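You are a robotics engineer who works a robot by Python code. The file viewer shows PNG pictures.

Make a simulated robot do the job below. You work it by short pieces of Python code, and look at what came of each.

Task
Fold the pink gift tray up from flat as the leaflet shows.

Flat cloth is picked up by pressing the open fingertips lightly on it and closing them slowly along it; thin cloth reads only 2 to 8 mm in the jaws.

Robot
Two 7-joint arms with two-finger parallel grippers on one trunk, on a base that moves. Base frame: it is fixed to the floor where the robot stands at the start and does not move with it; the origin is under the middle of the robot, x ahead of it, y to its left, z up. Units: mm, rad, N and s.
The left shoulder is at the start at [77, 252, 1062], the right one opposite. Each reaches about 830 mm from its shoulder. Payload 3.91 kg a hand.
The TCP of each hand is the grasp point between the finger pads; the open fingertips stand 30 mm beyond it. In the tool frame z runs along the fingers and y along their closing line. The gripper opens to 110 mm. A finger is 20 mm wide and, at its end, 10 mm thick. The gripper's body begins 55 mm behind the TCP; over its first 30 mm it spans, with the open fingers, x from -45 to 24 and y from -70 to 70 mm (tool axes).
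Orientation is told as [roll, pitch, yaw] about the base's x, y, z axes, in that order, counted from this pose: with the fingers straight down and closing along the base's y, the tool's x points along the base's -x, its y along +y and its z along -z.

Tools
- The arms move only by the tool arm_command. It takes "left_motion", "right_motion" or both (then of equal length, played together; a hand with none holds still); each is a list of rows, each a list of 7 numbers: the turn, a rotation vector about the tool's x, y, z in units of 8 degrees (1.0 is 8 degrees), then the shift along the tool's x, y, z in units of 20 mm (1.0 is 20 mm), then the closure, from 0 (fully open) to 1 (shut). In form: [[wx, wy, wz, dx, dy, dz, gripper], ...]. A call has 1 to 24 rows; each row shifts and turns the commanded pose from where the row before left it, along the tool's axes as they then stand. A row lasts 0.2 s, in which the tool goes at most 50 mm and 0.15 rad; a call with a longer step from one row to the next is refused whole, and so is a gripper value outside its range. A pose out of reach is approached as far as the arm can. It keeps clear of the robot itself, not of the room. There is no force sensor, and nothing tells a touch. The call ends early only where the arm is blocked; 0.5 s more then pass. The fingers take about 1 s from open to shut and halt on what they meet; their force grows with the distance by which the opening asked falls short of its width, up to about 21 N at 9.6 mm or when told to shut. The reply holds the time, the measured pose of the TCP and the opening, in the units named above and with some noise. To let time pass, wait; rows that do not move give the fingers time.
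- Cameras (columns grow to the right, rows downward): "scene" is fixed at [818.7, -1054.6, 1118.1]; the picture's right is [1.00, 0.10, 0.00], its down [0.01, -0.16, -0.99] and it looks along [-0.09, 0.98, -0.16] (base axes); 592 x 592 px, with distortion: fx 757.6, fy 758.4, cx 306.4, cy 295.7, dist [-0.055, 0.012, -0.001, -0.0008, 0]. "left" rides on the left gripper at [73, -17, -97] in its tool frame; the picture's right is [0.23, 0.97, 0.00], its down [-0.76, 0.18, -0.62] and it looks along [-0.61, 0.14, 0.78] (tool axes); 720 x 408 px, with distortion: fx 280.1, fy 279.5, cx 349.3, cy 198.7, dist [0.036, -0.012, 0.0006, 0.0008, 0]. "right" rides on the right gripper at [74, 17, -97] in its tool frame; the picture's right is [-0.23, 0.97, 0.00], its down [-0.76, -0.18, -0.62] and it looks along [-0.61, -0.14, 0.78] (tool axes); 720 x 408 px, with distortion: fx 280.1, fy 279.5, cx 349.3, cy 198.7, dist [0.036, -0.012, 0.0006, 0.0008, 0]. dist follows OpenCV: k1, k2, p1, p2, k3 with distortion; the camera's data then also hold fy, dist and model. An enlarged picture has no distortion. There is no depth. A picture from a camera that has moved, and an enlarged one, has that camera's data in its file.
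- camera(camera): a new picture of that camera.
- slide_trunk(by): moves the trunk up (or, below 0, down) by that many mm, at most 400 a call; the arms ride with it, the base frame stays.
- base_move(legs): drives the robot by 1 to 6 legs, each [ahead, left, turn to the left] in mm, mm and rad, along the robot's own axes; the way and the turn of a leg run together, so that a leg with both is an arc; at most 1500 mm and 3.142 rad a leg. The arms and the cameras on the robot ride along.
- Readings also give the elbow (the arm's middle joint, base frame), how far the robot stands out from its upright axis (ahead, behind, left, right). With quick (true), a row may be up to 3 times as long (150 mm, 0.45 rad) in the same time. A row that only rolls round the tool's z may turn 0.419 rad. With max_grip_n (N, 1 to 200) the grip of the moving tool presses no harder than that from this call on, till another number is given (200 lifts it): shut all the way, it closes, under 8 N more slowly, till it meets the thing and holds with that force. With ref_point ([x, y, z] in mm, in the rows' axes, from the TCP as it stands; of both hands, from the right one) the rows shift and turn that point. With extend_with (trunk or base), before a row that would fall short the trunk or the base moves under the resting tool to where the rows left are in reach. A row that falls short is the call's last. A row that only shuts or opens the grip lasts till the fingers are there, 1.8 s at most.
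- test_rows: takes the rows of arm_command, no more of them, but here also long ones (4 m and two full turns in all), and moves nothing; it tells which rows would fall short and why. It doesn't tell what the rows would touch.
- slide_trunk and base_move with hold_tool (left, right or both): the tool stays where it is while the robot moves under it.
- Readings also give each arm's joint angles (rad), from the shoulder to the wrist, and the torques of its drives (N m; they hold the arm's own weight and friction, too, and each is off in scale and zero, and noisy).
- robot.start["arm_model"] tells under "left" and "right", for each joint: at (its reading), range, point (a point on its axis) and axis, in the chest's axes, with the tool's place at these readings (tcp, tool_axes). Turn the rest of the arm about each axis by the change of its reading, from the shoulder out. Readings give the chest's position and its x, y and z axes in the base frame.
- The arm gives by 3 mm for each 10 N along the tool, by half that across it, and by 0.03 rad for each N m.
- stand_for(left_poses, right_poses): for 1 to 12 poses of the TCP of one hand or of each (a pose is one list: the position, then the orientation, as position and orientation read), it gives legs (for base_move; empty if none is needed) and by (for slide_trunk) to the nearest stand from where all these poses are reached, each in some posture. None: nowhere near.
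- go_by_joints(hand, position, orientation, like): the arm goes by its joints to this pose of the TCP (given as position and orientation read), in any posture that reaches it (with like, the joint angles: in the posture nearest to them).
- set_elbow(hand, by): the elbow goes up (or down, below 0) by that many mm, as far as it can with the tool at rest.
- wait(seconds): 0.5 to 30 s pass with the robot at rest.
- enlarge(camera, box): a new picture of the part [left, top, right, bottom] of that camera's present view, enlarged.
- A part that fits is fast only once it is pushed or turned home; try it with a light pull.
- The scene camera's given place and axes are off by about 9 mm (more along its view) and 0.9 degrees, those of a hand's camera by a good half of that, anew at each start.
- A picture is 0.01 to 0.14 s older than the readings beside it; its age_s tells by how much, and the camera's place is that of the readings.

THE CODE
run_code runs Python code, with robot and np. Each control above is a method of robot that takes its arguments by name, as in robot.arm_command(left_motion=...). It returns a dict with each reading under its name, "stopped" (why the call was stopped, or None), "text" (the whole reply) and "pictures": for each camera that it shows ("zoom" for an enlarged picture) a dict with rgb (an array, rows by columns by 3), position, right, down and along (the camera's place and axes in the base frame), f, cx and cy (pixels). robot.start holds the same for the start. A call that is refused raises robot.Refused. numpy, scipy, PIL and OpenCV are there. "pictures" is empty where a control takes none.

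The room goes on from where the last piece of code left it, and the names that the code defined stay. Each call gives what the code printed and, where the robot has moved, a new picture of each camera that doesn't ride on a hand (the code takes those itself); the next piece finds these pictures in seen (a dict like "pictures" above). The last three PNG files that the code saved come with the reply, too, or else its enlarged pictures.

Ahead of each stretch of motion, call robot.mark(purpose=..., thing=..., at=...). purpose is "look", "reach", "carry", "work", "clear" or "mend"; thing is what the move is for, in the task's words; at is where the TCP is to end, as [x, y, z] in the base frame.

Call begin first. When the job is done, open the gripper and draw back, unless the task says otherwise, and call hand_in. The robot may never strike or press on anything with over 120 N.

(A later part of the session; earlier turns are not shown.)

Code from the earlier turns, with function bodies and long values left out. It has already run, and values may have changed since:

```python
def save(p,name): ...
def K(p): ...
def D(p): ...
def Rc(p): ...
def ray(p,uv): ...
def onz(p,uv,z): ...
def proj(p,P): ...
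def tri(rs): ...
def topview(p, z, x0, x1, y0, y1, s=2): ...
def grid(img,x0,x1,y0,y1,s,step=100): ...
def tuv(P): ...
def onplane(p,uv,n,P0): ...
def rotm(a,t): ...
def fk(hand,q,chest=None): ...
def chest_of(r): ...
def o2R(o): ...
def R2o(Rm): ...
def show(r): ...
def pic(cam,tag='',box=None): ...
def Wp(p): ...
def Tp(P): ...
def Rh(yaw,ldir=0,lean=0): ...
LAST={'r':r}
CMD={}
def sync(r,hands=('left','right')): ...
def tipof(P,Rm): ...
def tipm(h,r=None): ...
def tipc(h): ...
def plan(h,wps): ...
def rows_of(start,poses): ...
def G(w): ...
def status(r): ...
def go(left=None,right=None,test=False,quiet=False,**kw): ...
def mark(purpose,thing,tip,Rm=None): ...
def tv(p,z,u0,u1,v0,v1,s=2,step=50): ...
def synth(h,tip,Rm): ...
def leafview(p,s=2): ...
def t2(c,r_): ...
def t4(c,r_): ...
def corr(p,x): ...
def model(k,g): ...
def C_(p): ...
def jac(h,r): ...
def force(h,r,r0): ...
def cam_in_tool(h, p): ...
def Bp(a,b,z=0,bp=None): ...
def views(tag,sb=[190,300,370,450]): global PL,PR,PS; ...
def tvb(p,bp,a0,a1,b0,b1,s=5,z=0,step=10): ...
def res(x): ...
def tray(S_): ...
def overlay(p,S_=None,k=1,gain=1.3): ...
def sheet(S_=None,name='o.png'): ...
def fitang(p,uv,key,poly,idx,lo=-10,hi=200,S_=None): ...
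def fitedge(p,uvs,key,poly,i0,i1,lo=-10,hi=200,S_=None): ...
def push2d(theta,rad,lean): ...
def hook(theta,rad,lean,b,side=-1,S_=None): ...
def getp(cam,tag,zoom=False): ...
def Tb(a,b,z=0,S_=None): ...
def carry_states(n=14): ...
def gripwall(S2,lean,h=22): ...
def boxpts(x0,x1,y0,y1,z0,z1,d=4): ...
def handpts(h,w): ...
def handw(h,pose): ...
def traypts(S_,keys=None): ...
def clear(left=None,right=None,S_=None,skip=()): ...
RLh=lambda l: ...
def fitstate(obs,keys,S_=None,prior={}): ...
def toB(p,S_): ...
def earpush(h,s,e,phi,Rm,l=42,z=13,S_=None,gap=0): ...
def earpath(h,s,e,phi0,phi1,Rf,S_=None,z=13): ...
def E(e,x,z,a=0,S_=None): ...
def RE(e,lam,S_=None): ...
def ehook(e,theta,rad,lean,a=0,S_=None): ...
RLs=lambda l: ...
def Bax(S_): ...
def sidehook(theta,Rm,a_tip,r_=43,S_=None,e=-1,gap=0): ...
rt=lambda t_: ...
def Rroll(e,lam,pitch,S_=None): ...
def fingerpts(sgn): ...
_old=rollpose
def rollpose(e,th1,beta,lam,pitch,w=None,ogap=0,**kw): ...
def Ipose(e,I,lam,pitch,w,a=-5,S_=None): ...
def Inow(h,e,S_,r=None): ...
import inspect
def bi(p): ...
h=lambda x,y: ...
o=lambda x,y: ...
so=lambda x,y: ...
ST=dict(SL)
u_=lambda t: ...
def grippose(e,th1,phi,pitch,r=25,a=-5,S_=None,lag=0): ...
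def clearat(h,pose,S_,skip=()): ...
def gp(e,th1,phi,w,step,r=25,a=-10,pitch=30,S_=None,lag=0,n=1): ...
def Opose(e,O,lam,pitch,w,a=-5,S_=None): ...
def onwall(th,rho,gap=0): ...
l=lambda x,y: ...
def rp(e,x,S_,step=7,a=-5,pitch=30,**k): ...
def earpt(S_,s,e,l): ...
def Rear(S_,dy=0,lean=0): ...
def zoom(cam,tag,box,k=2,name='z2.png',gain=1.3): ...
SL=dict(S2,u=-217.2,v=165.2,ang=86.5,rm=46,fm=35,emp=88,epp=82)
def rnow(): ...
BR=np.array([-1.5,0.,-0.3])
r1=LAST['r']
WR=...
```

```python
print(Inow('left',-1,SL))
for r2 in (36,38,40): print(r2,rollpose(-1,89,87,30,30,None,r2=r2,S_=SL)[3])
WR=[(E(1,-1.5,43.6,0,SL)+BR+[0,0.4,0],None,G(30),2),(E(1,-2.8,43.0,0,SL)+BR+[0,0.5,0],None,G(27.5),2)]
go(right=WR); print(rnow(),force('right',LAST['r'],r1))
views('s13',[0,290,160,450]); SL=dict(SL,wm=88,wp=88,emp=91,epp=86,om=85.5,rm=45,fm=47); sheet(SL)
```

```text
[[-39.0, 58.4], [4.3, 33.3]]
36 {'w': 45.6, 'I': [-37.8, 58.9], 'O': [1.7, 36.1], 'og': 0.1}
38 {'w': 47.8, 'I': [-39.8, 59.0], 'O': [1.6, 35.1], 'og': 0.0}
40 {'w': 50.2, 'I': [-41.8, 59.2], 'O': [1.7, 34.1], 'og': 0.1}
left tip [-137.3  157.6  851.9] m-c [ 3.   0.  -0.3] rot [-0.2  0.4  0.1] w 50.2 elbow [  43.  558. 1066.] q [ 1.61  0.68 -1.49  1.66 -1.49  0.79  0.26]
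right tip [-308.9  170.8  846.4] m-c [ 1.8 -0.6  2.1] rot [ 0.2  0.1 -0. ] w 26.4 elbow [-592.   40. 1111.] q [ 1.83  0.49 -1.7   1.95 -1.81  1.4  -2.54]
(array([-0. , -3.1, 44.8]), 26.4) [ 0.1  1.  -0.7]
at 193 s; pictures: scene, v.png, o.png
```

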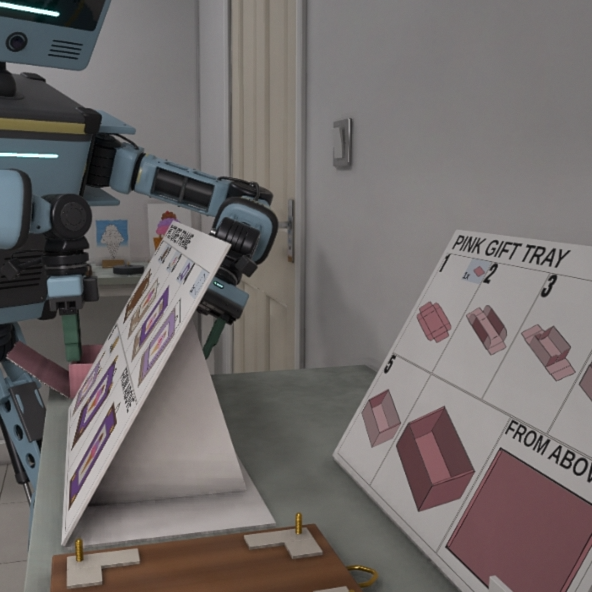

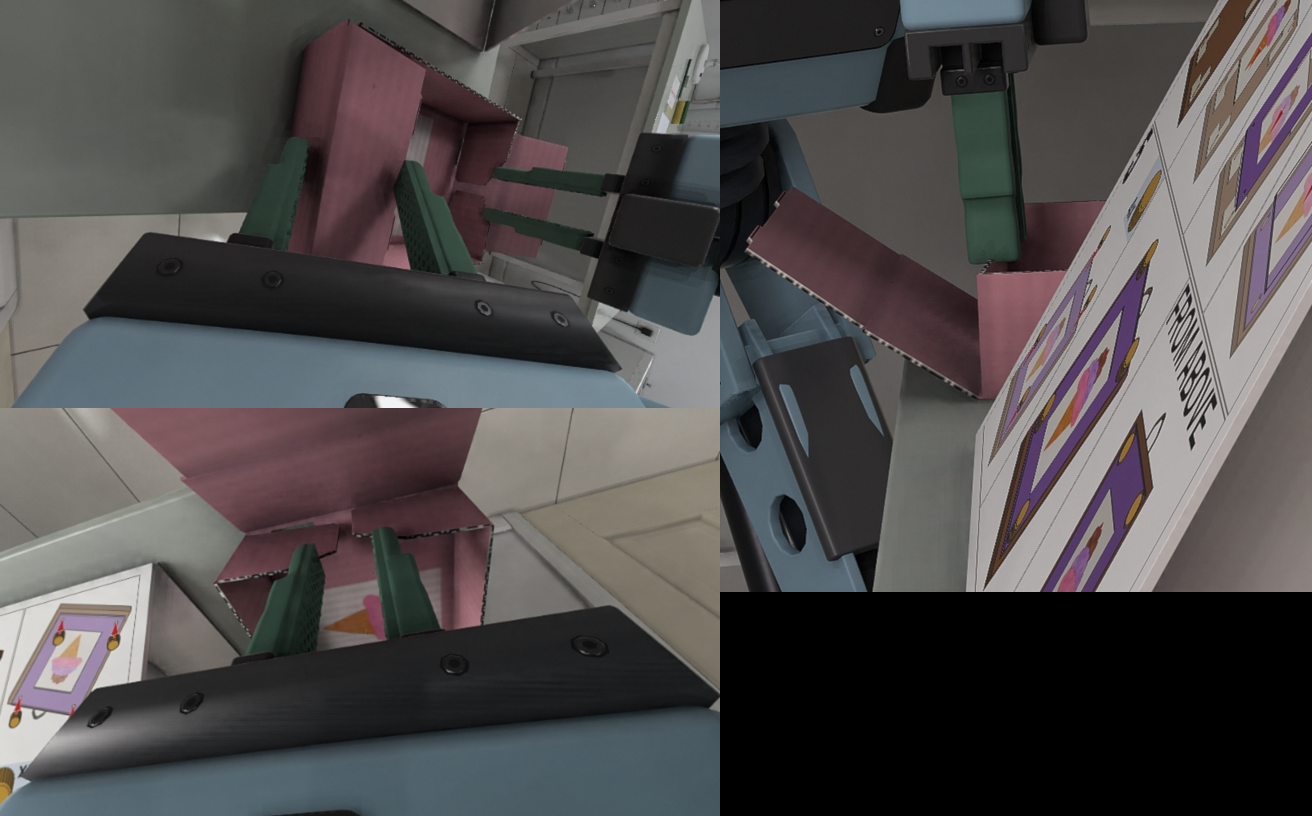

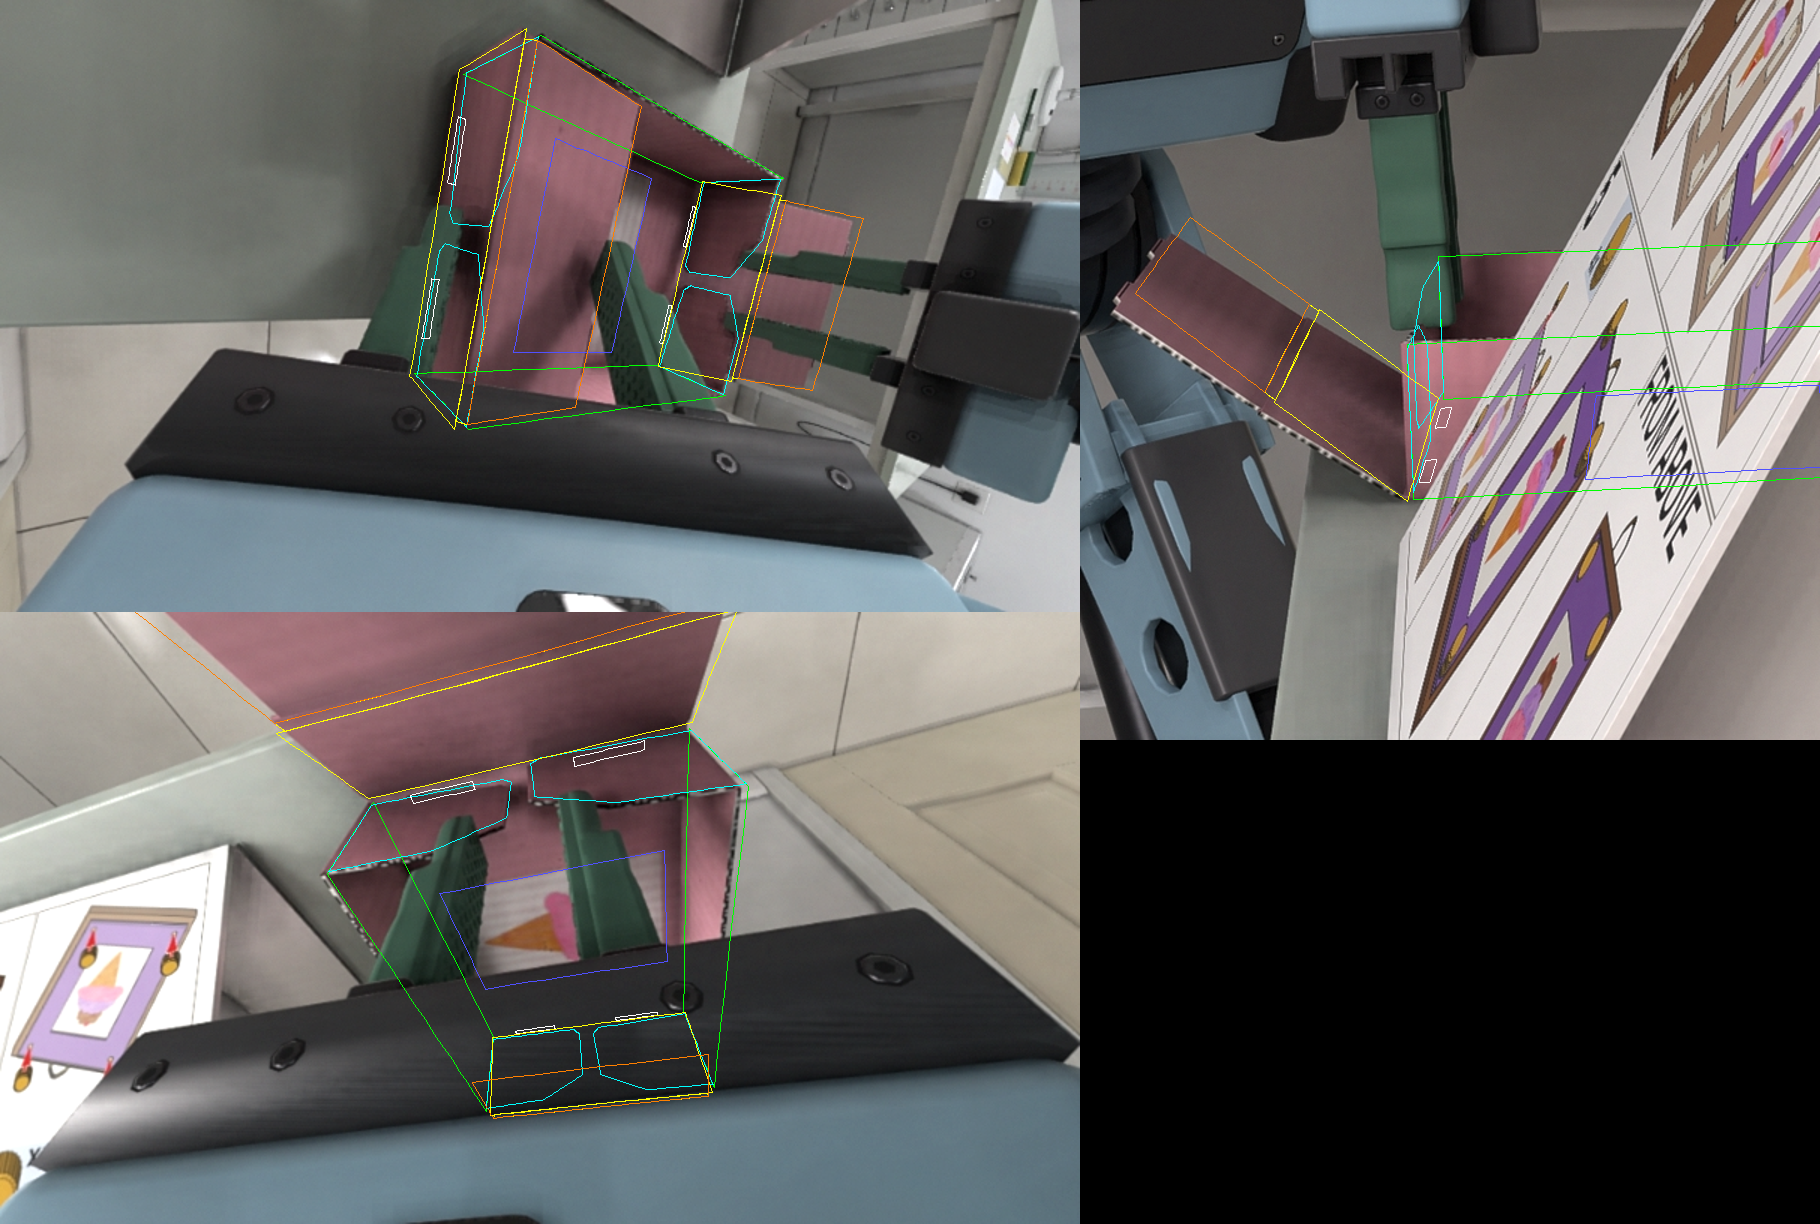

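```python
BI=np.array([-2.8,0,0.3])
RL=[(89,100,27,38.5),(89,115,21,38.5),(89,130,14,38.5),(89,145,8,38),(89.5,160,3,37.5),(90,171,0,37)]
for x in RL: print(x,rollpose(-1,x[0],x[1],x[2],30,None,r2=x[3],S_=SL,ogap=0.4)[3])
W=[rp(-1,x,SL,ogap=0.4) for x in RL[:3]]
clear(left=[rp(-1,x,SL,ogap=0.4) for x in RL],S_=SL,skip=('fm','rm','om','emp','epp','op','rp','fp'))
r0=LAST['r']
mark('work','rim and inner flap of the back end wall, over the ears and down inside',W[-1][0],W[-1][1])
go(left=W)
print(Inow('left',-1,SL),force('left',LAST['r'],r0))
views('s14',[150,280,370,450]); sheet(dict(SL,om=87,rm=65,fm=65))
```

```text
(89, 100, 27, 38.5) {'w': 47.6, 'I': [-40.4, 50.0], 'O': [2.0, 28.4], 'og': 0.5}
(89, 115, 21, 38.5) {'w': 42.8, 'I': [-38.2, 39.9], 'O': [1.8, 24.5], 'og': 0.4}
(89, 130, 14, 38.5) {'w': 36.4, 'I': [-33.4, 30.7], 'O': [1.9, 21.9], 'og': 0.5}
(89, 145, 8, 38) {'w': 28.2, 'I': [-26.2, 23.5], 'O': [1.7, 19.5], 'og': 0.4}
(89.5, 160, 3, 37.5) {'w': 19.4, 'I': [-17.7, 18.3], 'O': [1.6, 17.3], 'og': 0.5}
(90, 171, 0, 37) {'w': 12.4, 'I': [-11.0, 16.2], 'O': [1.4, 16.2], 'og': 0.4}
12 rows; clearances <30: {'lf:table': (18.1, 11), 'lf:floor': (16.5, 11), 'lf:emm': (2.4, 11), 'lf:epm': (0.5, 11)}
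left tip [-137.   154.7  832.8] m-c [ 3.  -0.6 -0.3] rot [-0.3  0.1 -0.1] w 36.6 elbow [  43.  539. 1084.] q [ 1.7   0.63 -1.64  1.75 -1.89  0.81  0.55]
right tip [-308.4  170.8  846.2] m-c [ 2.3 -0.6  1.9] rot [ 0.   0.  -0.3] w 26.7 elbow [-596.   44. 1110.] q [ 1.83  0.49 -1.7   1.95 -1.81  1.4  -2.54]
[[-33.3, 30.8], [2.2, 21.8]] [-0.5 -1.8 -3.2]
at 194 s; pictures: scene, v.png, o.png
```

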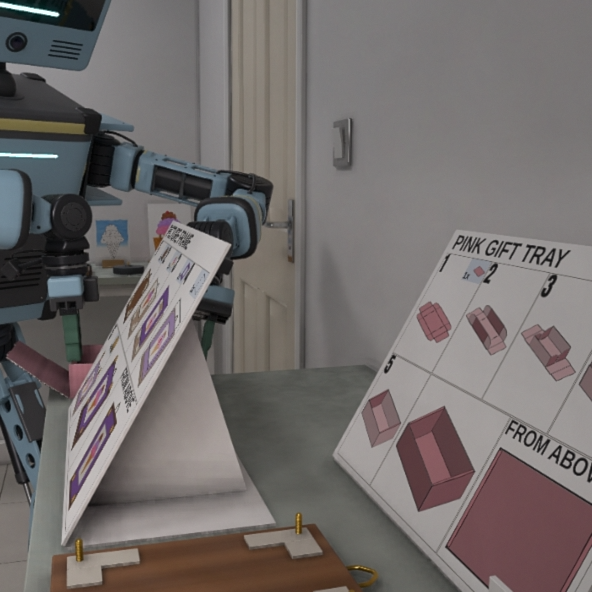

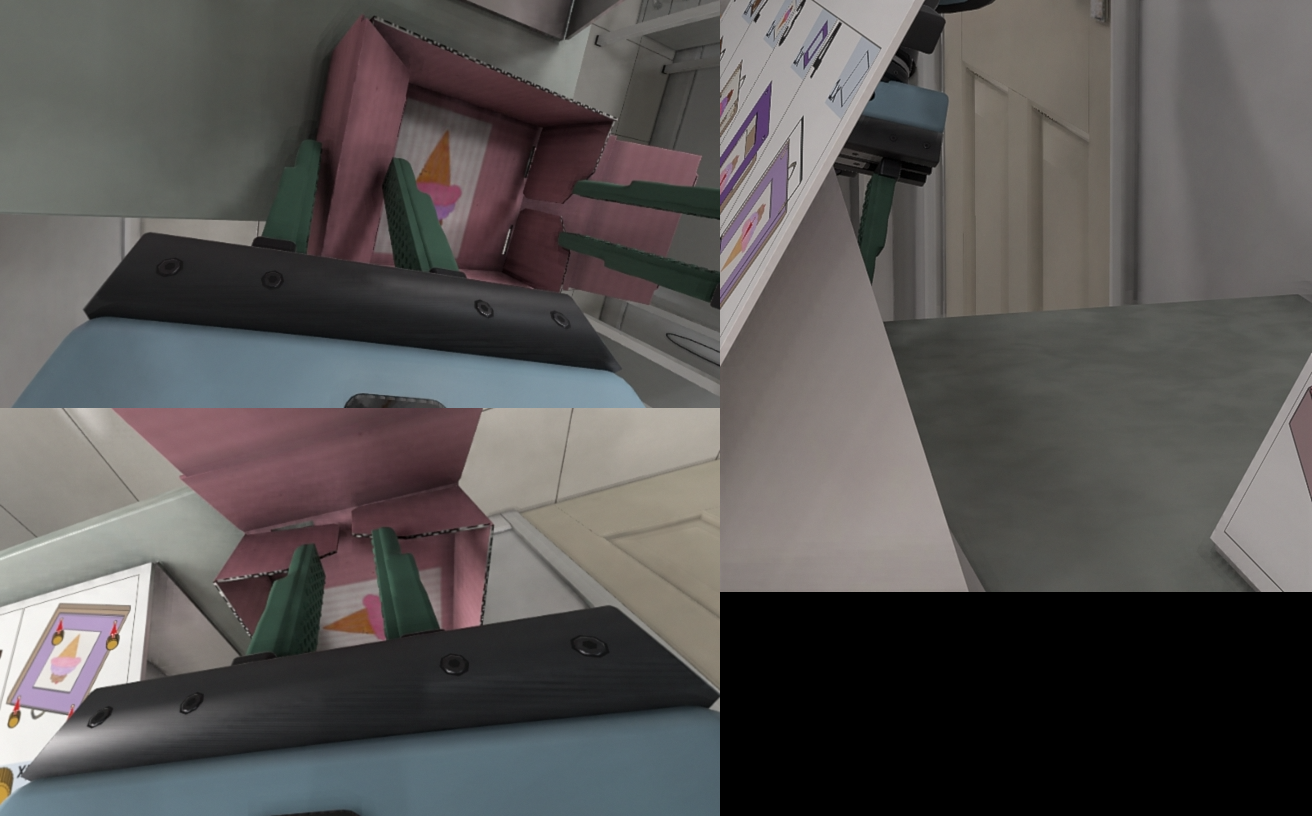

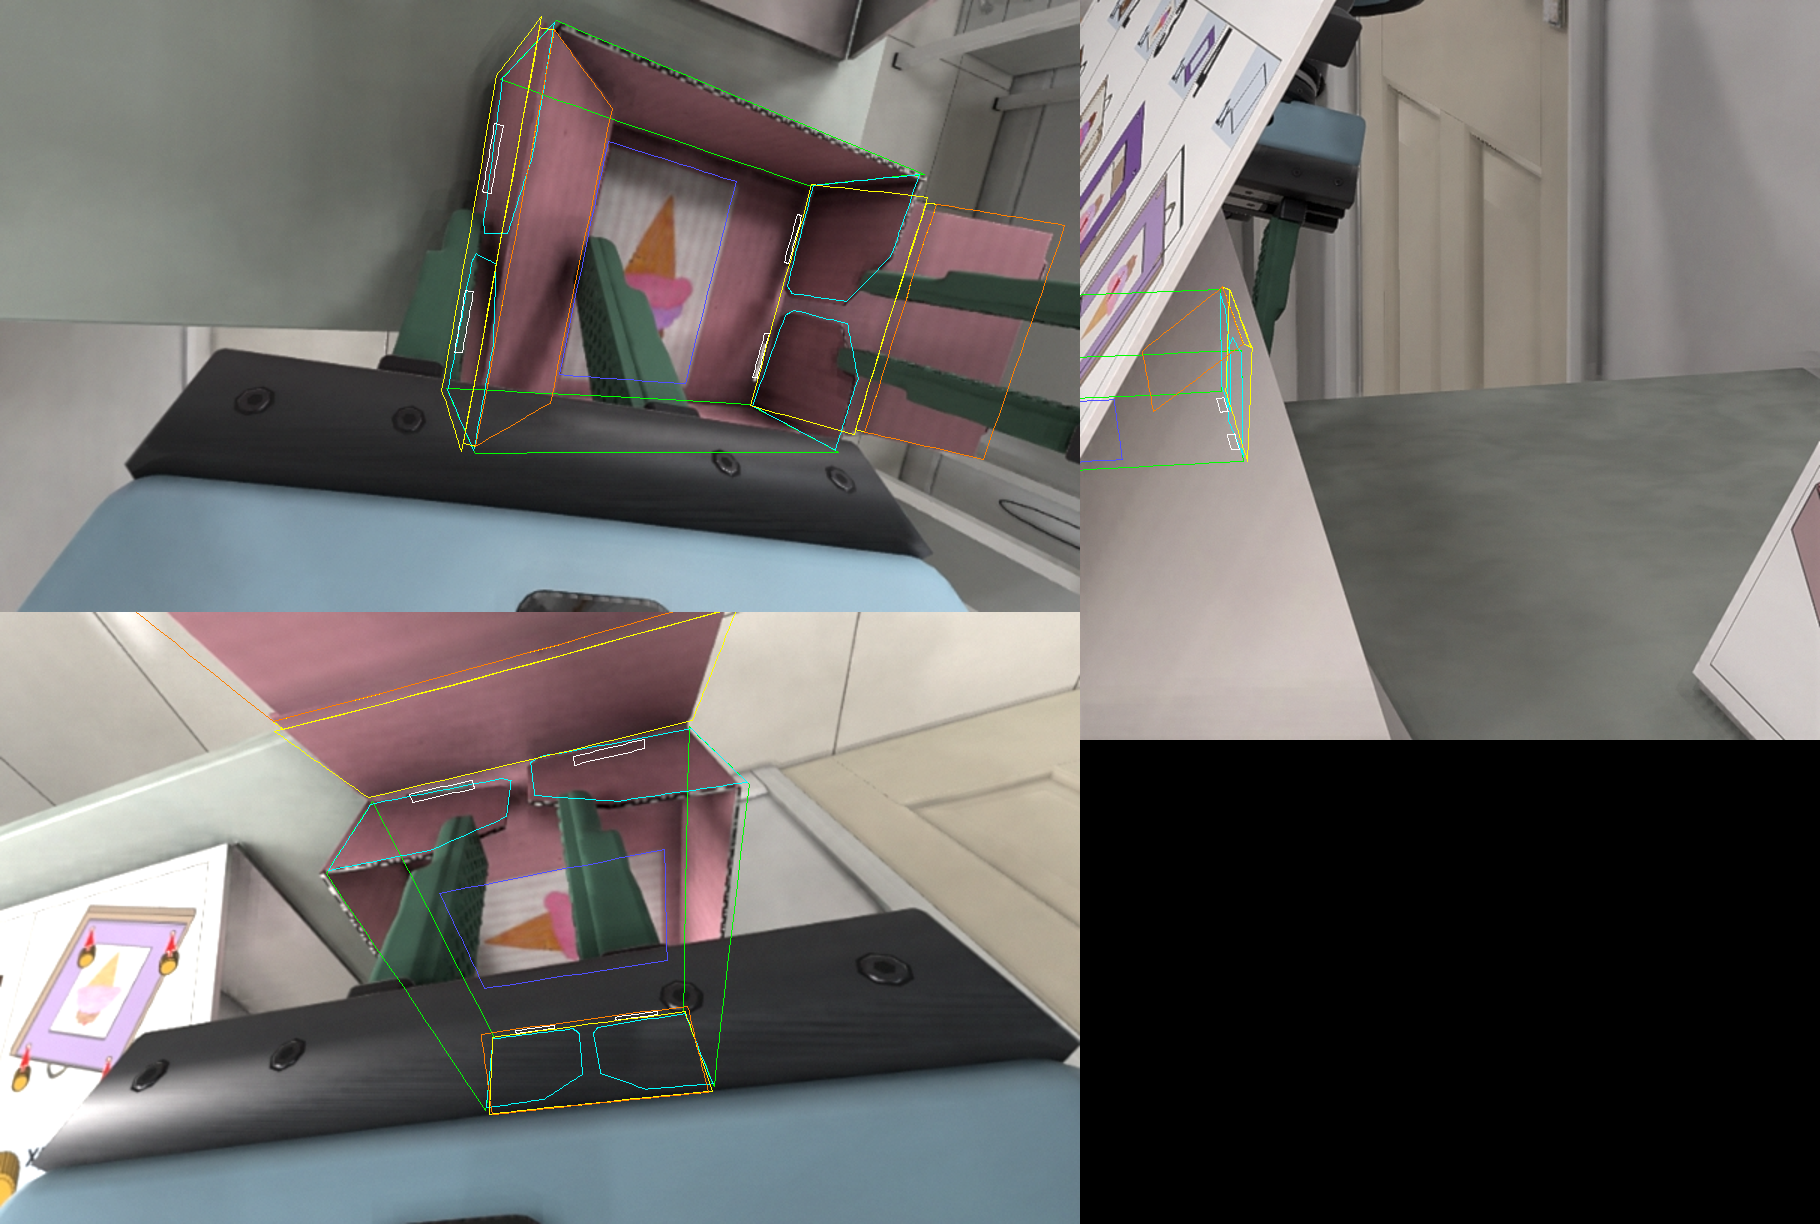

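```python
RL=[(89,145,8,38),(89.5,160,3,37),(90,171,0,36)]
W=[rp(-1,x,SL,ogap=0.2,step=6) for x in RL]
mark('work','inner flap of the back end wall, down to the floor slots',W[-1][0],W[-1][1])
go(left=W)
print(Inow('left',-1,SL),force('left',LAST['r'],r0))
views('s15',[150,280,370,450]); sheet(dict(SL,om=89,rm=85,fm=85)); zl=zoom('left','s15l',[290,10,490,260],name='z1.png')
```

```text
left tip [-129.   155.9  824. ] m-c [ 1.3  1.2 -0.1] rot [-0.2 -0.1  0.1] w 13.5 elbow [  34.  519. 1085.] q [ 1.72  0.58 -1.69  1.81 -2.2   0.95  0.72]
right tip [-308.6  171.2  845.7] m-c [ 2.2 -0.2  1.4] rot [ 0.   0.  -0.2] w 26.7 elbow [-597.   41. 1108.] q [ 1.83  0.49 -1.7   1.95 -1.81  1.4  -2.54]
[[-13.1, 17.4], [0.4, 17.4]] [ 2.5 -4.6 -4.4]
at 196 s; pictures: scene, v.png, o.png, z1.png
```

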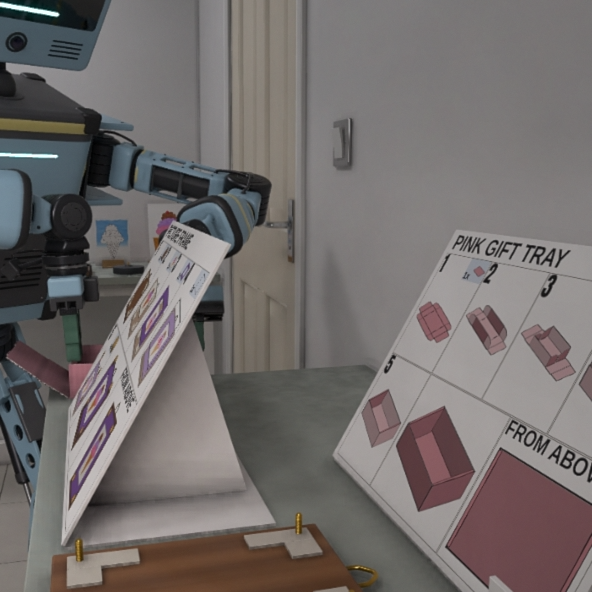

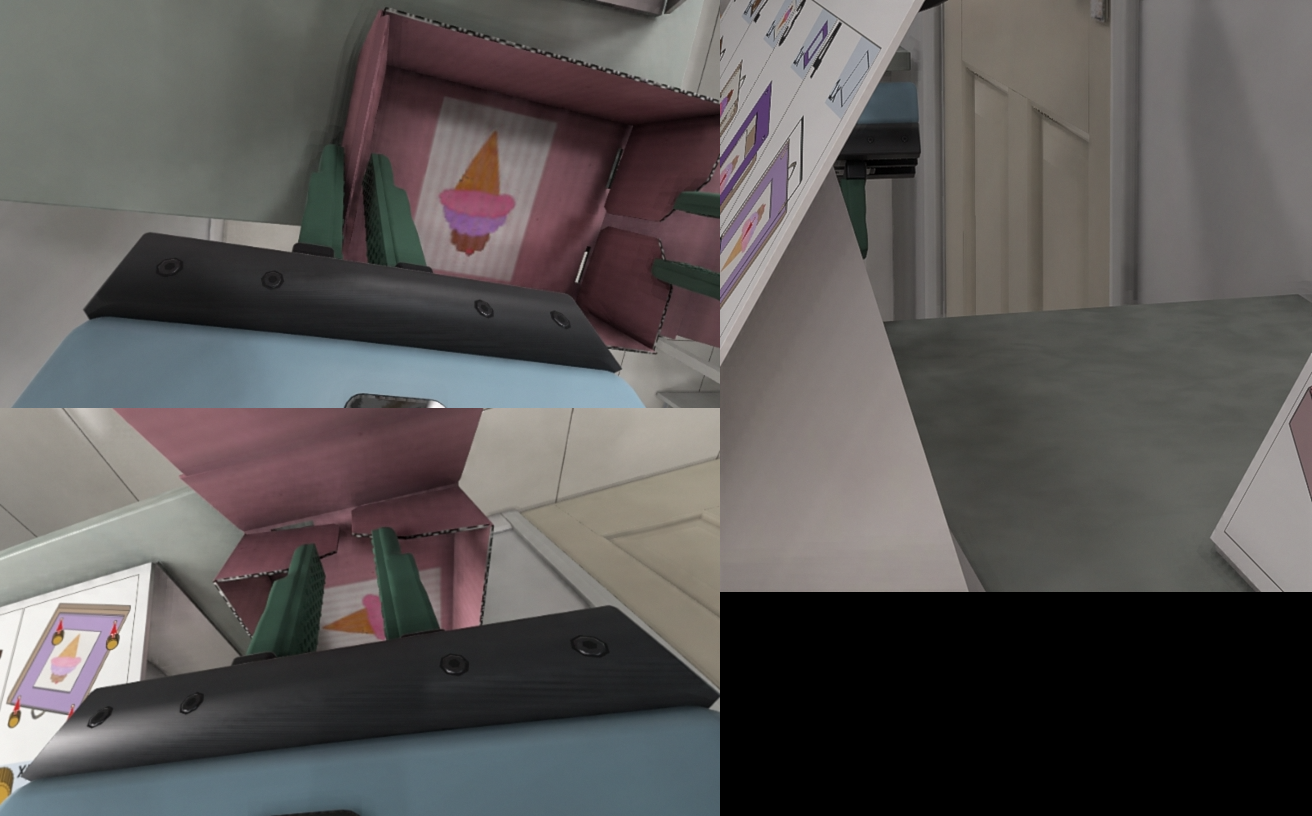

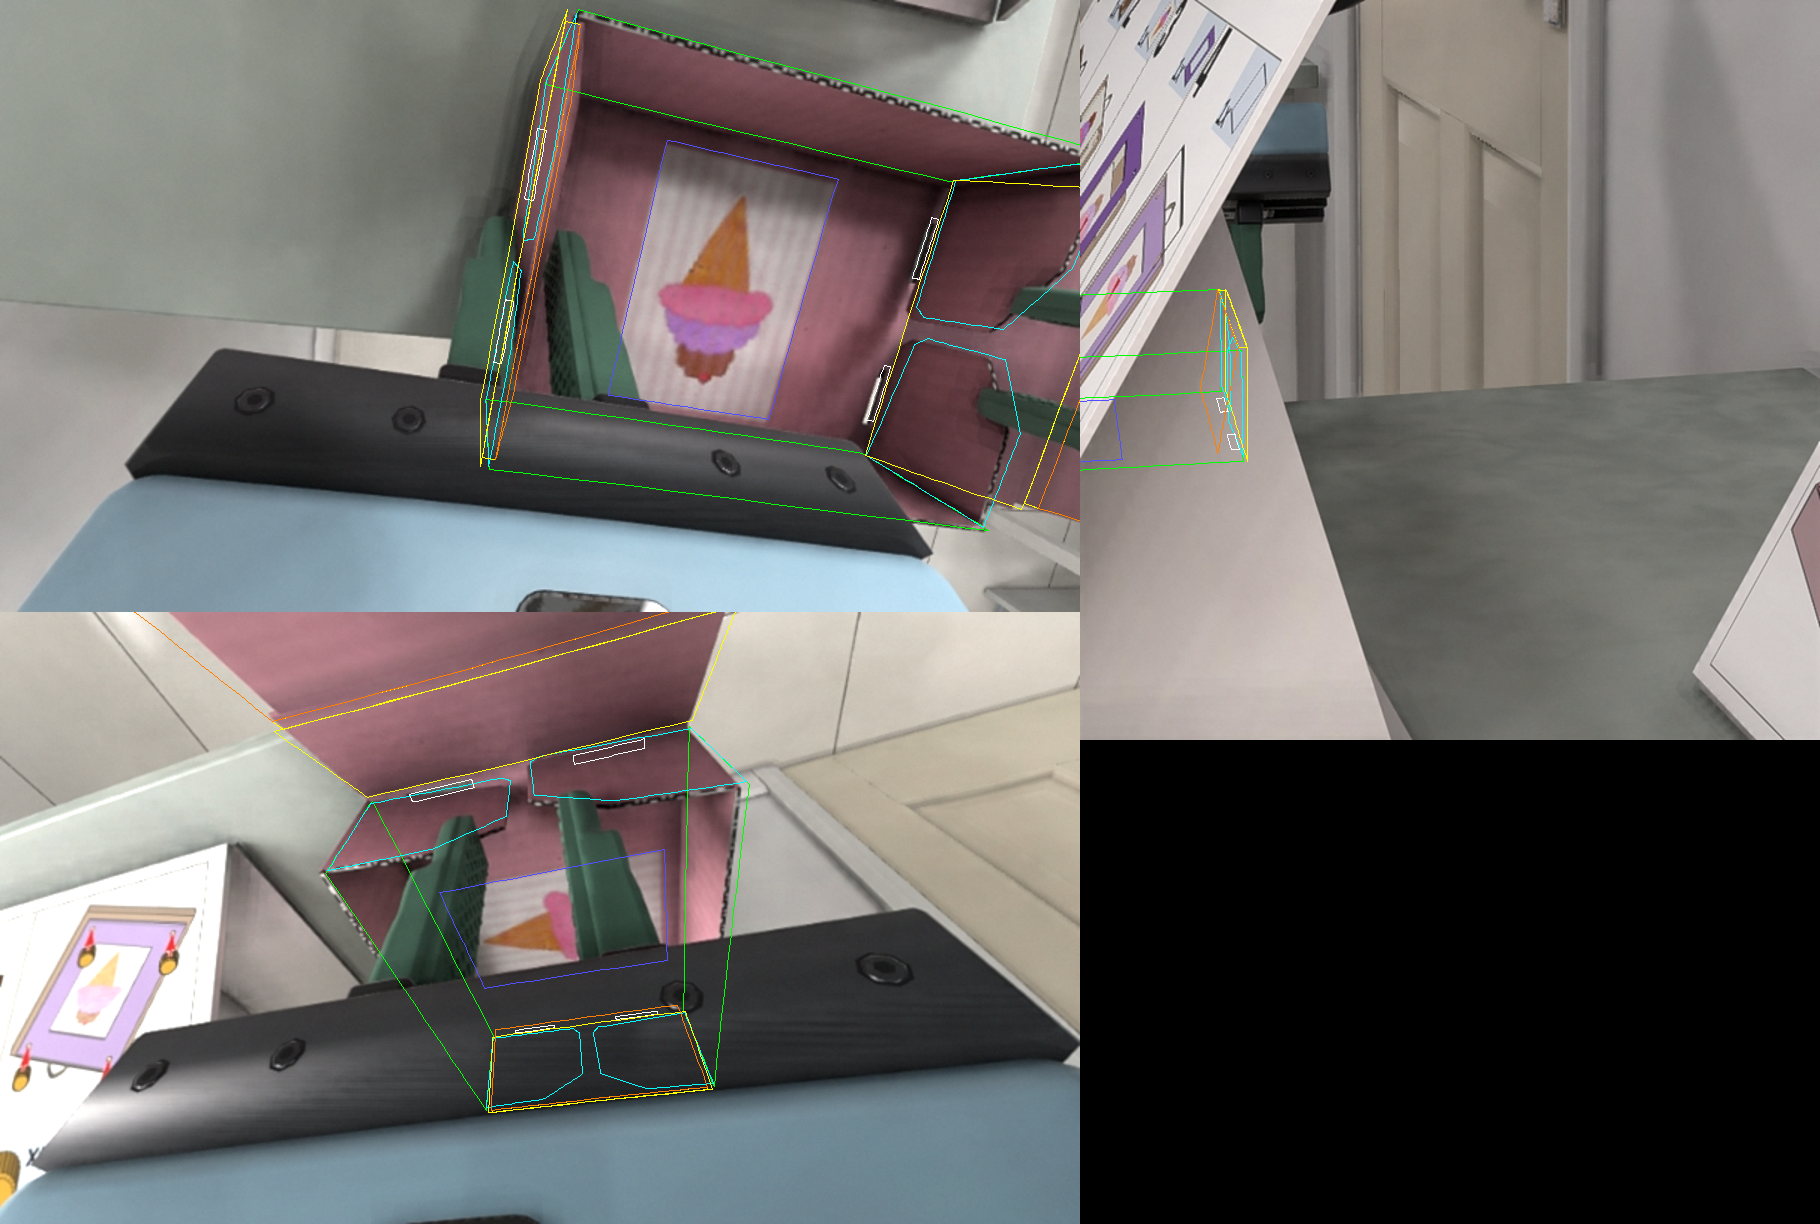

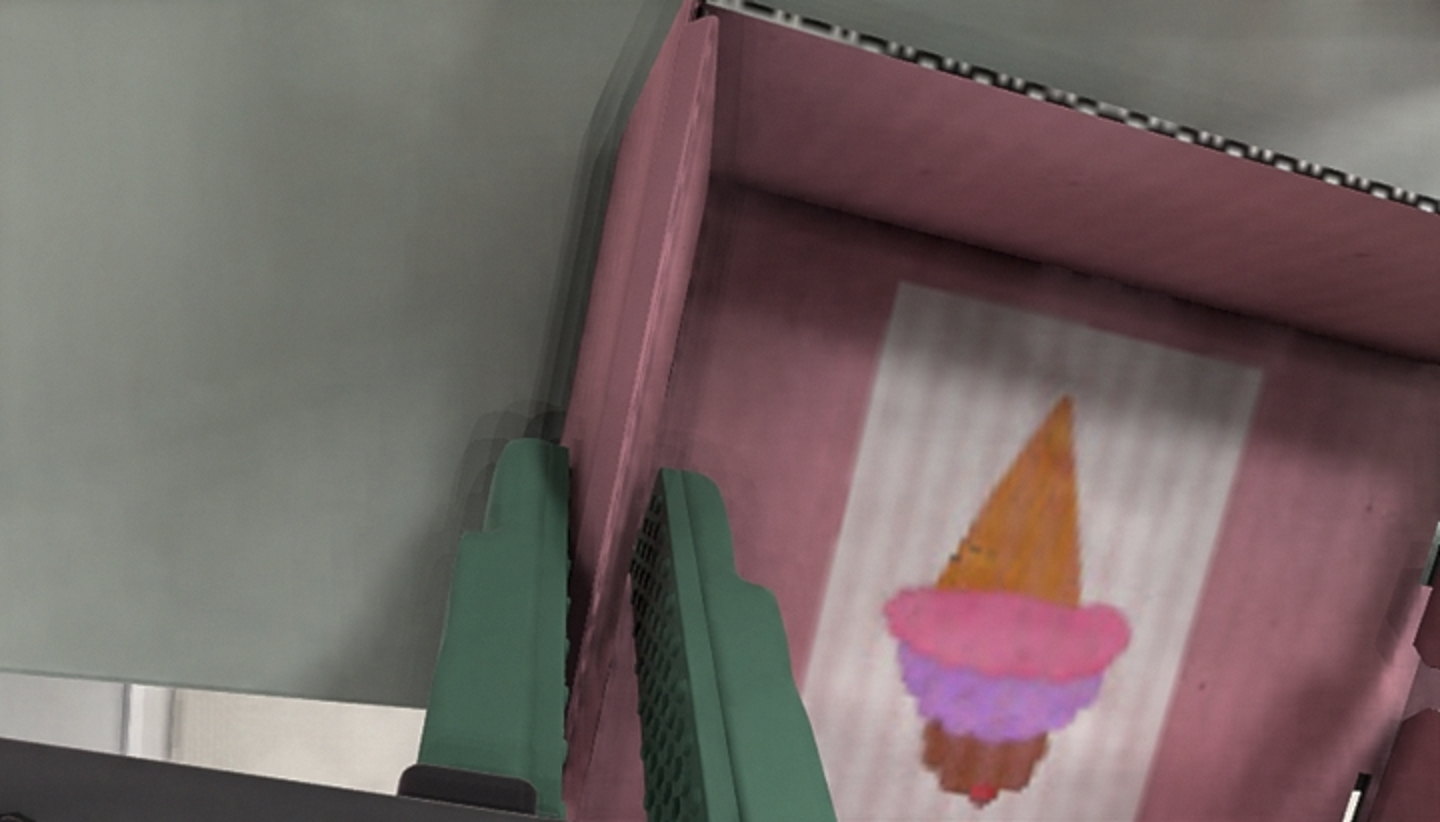

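```python
def pinch(e,w,x,z,S_,a=-5,pitch=30,n=2): return (E(e,x,z+10*np.sin(np.radians(pitch)),a,S_)+BI,Rroll(e,0,pitch,S_),G(w) if w>0 else 1.0,4,n)
W=[pinch(-1,7,-3.0,17.9,SL),pinch(-1,2,-1.9,18.0,SL),pinch(-1,0,-1.9,18.0,SL)]
mark('work','tabs of the back flap into the floor slots',W[-1][0],W[-1][1])
go(left=W)
print(Inow('left',-1,SL),force('left',LAST['r'],r0))
views('s16',[150,280,370,450]); sheet(dict(SL,om=90,rm=90,fm=90)); zl=zoom('left','s16l',[290,0,490,260],name='z1.png')
```

```text
left tip [-125.8  154.4  824.3] m-c [ 1.6 -0.1 -0.6] rot [ 0.1 -0.  -0.2] w 6.1 elbow [  38.  523. 1086.] q [ 1.72  0.59 -1.69  1.81 -2.19  0.95  0.72]
right tip [-308.6  171.3  845.7] m-c [ 2.1 -0.   1.4] rot [ 0.   0.  -0.3] w 26.5 elbow [-597.   40. 1111.] q [ 1.83  0.49 -1.7   1.95 -1.81  1.4  -2.54]
[[-6.2, 17.7], [-0.1, 17.7]] [-0.4 -2.5 -0.6]
at 213 s; pictures: scene, v.png, o.png, z1.png
```

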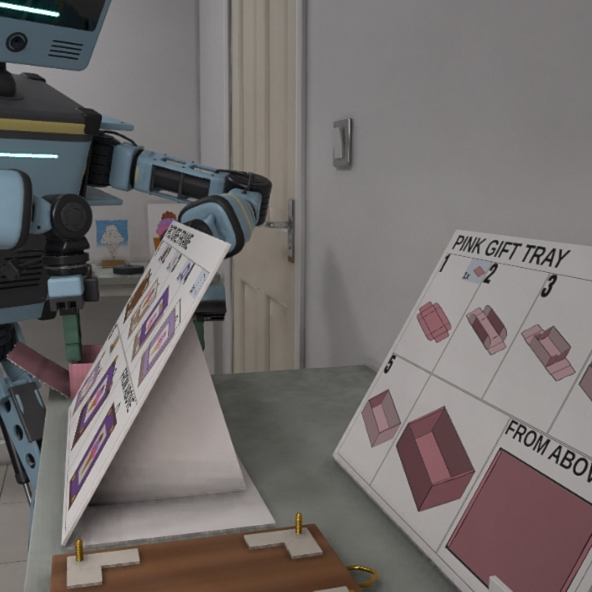

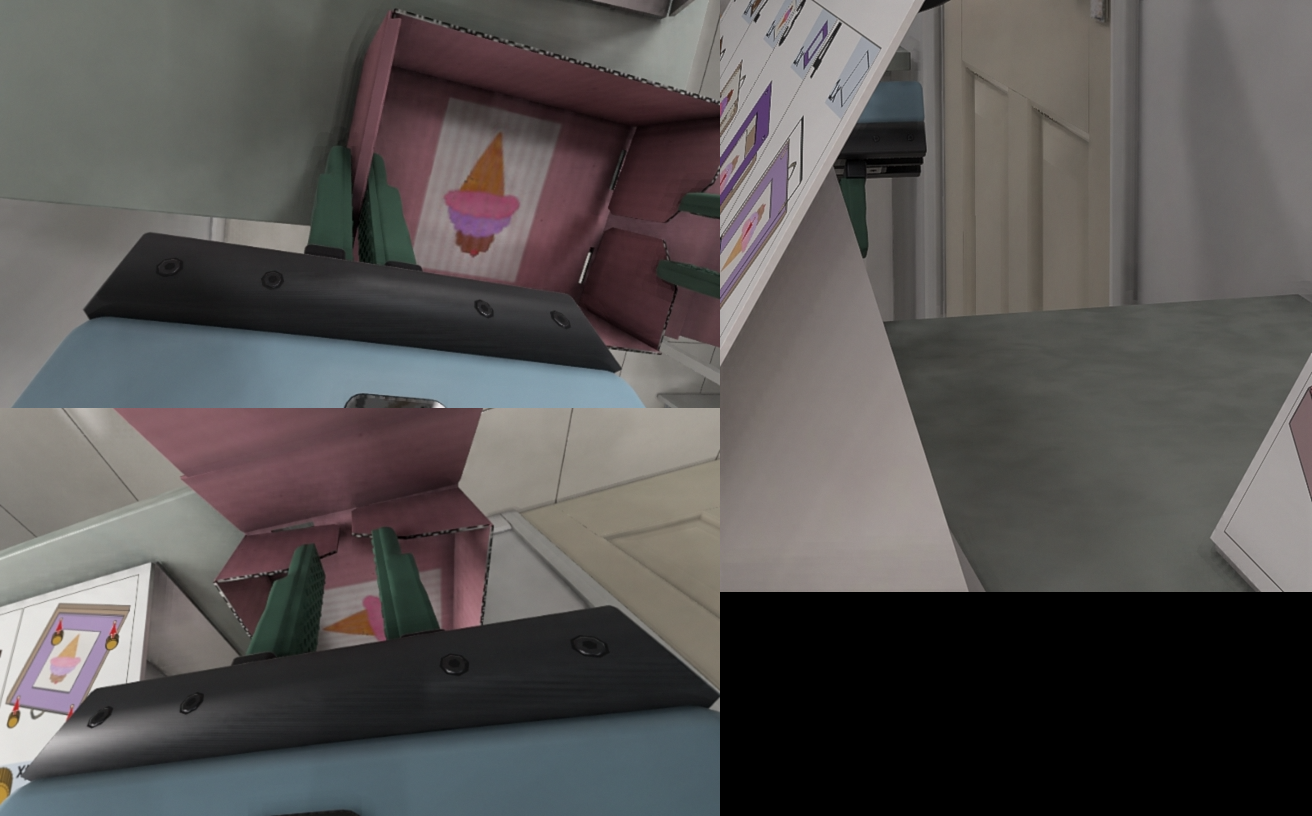

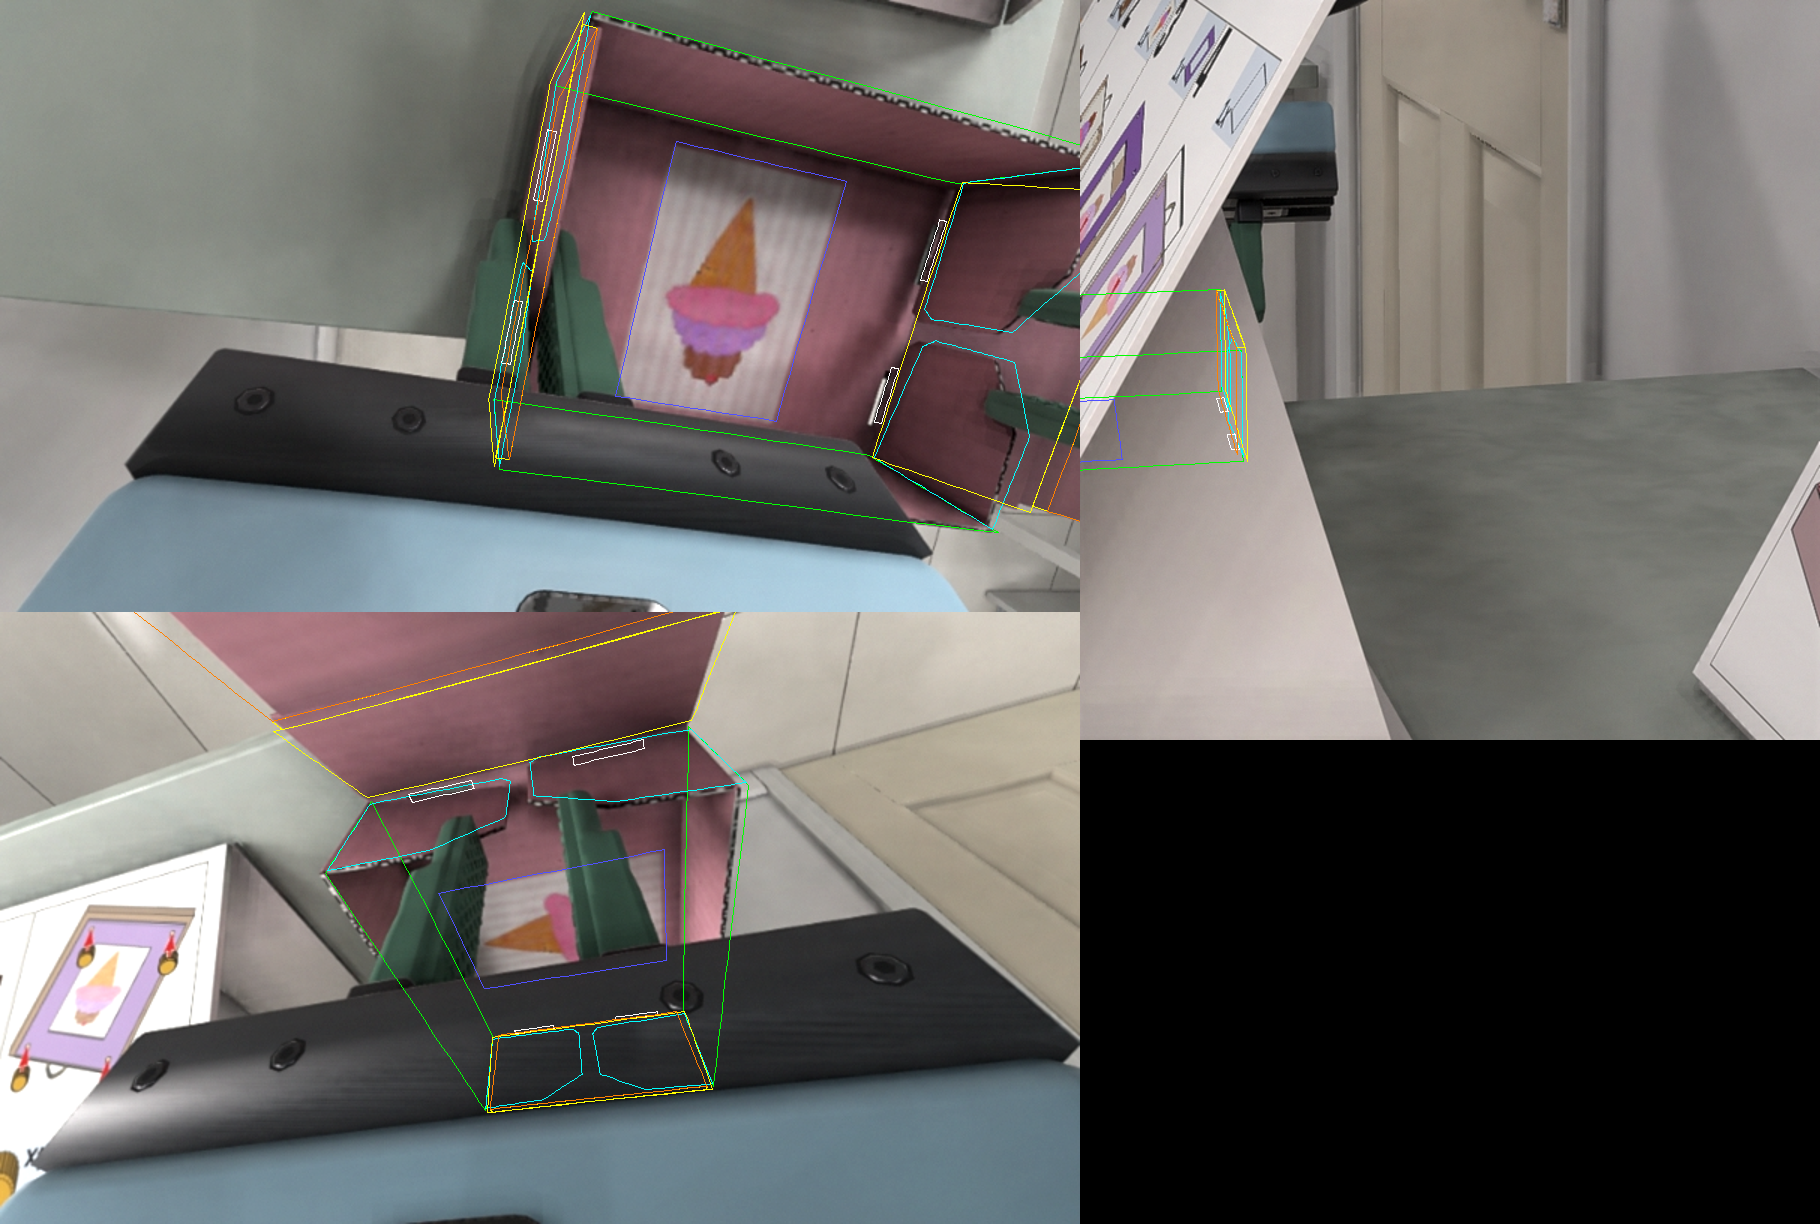

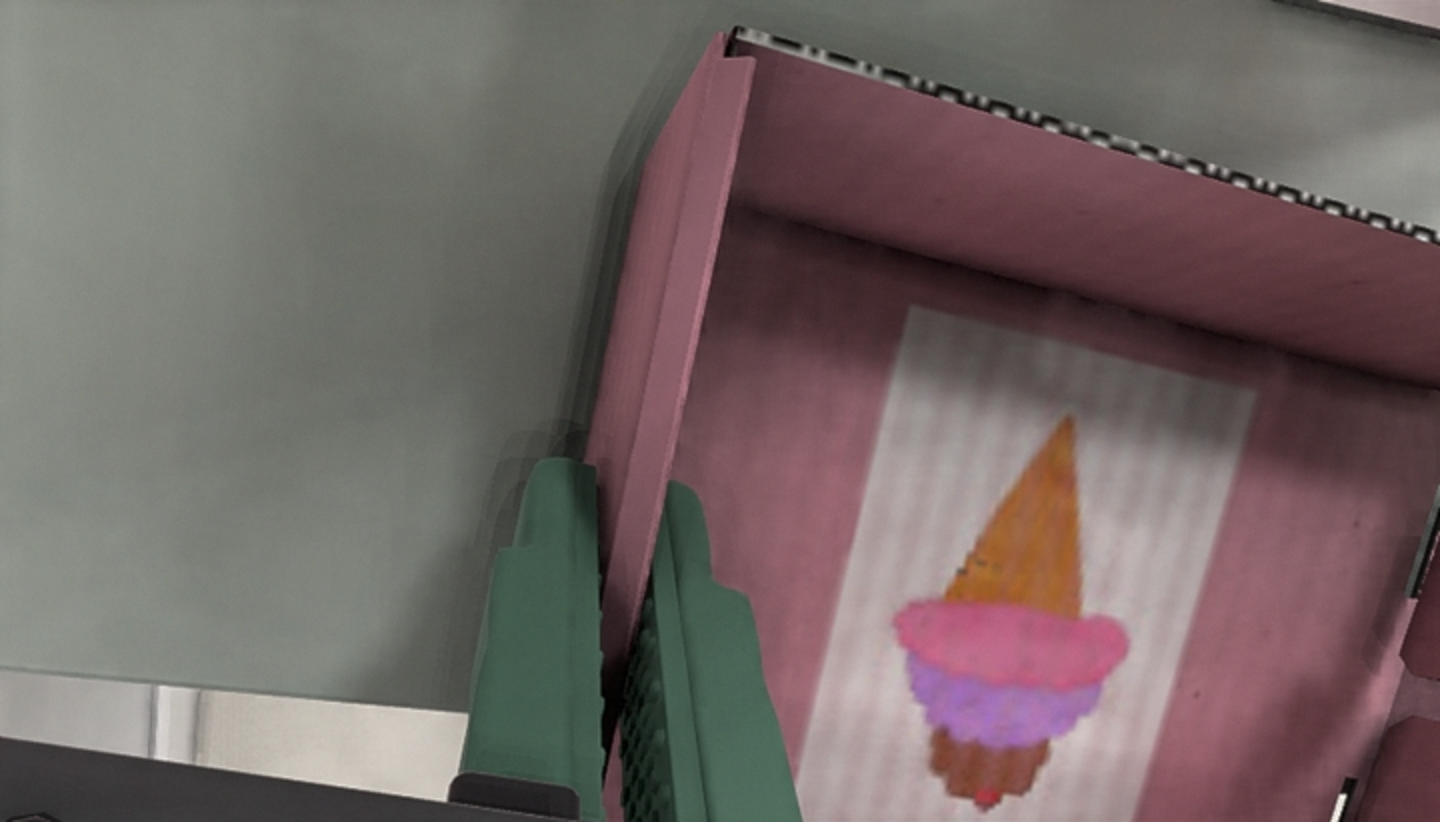

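```python
src=inspect.getsource(_old).replace('lead=10*np.sin(np.radians(pitch))*d','lead=10*abs(np.sin(np.radians(pitch)))*d').replace('def rollpose','def _old')
exec(src)
def Ipose(e,I,lam,pitch,w,a=-5,S_=None):
    S_=S_ or ST; l=np.radians(lam); c=np.array([-np.cos(l),np.sin(l)]); d=np.array([-np.sin(l),-np.cos(l)])
    tip=np.array(I,float)-10*abs(np.sin(np.radians(pitch)))*d-w/2*c
    return E(e,tip[0],tip[1],a,S_),Rroll(e,lam,pitch,S_),G(w)
SL=dict(SL,u=-216.9,om=90,rm=90,fm=90,op=36.5,wm=88,wp=89.3,epm=90,emm=90,emp=93,epp=88); ST=dict(SL)
PR_=-25; BR=np.array([-1.5,0,0.])
def rq(th,be,lam,r2,w,step=9,gap=0,ogap=0,n=1):
    p=rollpose(1,th,be,lam,PR_,w,r2=r2,S_=SL,a=4,gap=gap,ogap=ogap); return (p[0]+BR,p[1],p[2],step,n),p[3]
FA=[(37,0,30,39,12,14,7),(50,0,33,40,22,12,0),(65,0,38,41,34,12,0),(80,3,43,42,46,12,0),(90,10,45,43,54,10,0),(90,35,45,43,56,9,0)]
WA=[(E(1,-1,62,0,SL)+BR,None,None,20),(E(1,45,92,2,SL)+BR,Rh(SL['ang']-135,SL['ang']+135,16),G(18),25),(E(1,108,84,4,SL)+BR,Rroll(1,27,PR_,SL),G(12),25)]
WB=[]
for x in FA:
    w_,inf=rq(*x); WB.append(w_); print(x,inf)
clear(right=WA+WB[:1],S_=SL,skip=('om','rm','fm','emm','epm','floor')); clear(right=WA+WB); go(right=WA+WB,test=True)
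```

```text
(37, 0, 30, 39, 12, 14, 7) {'w': 12.0, 'I': [92.2, 41.5], 'O': [102.6, 35.5], 'og': 99.0}
(50, 0, 33, 40, 22, 12, 0) {'w': 22.0, 'I': [72.0, 66.8], 'O': [90.5, 54.8], 'og': 99.0}
(65, 0, 38, 41, 34, 12, 0) {'w': 34.0, 'I': [49.4, 82.5], 'O': [76.2, 61.6], 'og': 99.0}
(80, 3, 43, 42, 46, 12, 0) {'w': 46.0, 'I': [21.2, 91.8], 'O': [54.8, 60.5], 'og': 99.0}
(90, 10, 45, 43, 54, 10, 0) {'w': 54.0, 'I': [-2.3, 93.1], 'O': [35.9, 55.0], 'og': 37.7}
(90, 35, 45, 43, 56, 9, 0) {'w': 56.0, 'I': [-21.8, 89.2], 'O': [17.8, 49.6], 'og': 16.8}
18 rows; clearances <30: {'lf:table': (19.9, 0), 'rf:emp': (14.2, 0), 'rf:epp': (14.4, 0), 'rf:fp': (4.4, 16)}
32 rows; clearances <30: {'lf:table': (19.9, 0)}
32 rows: every row is in reach
at 213 s; pictures: scene
```

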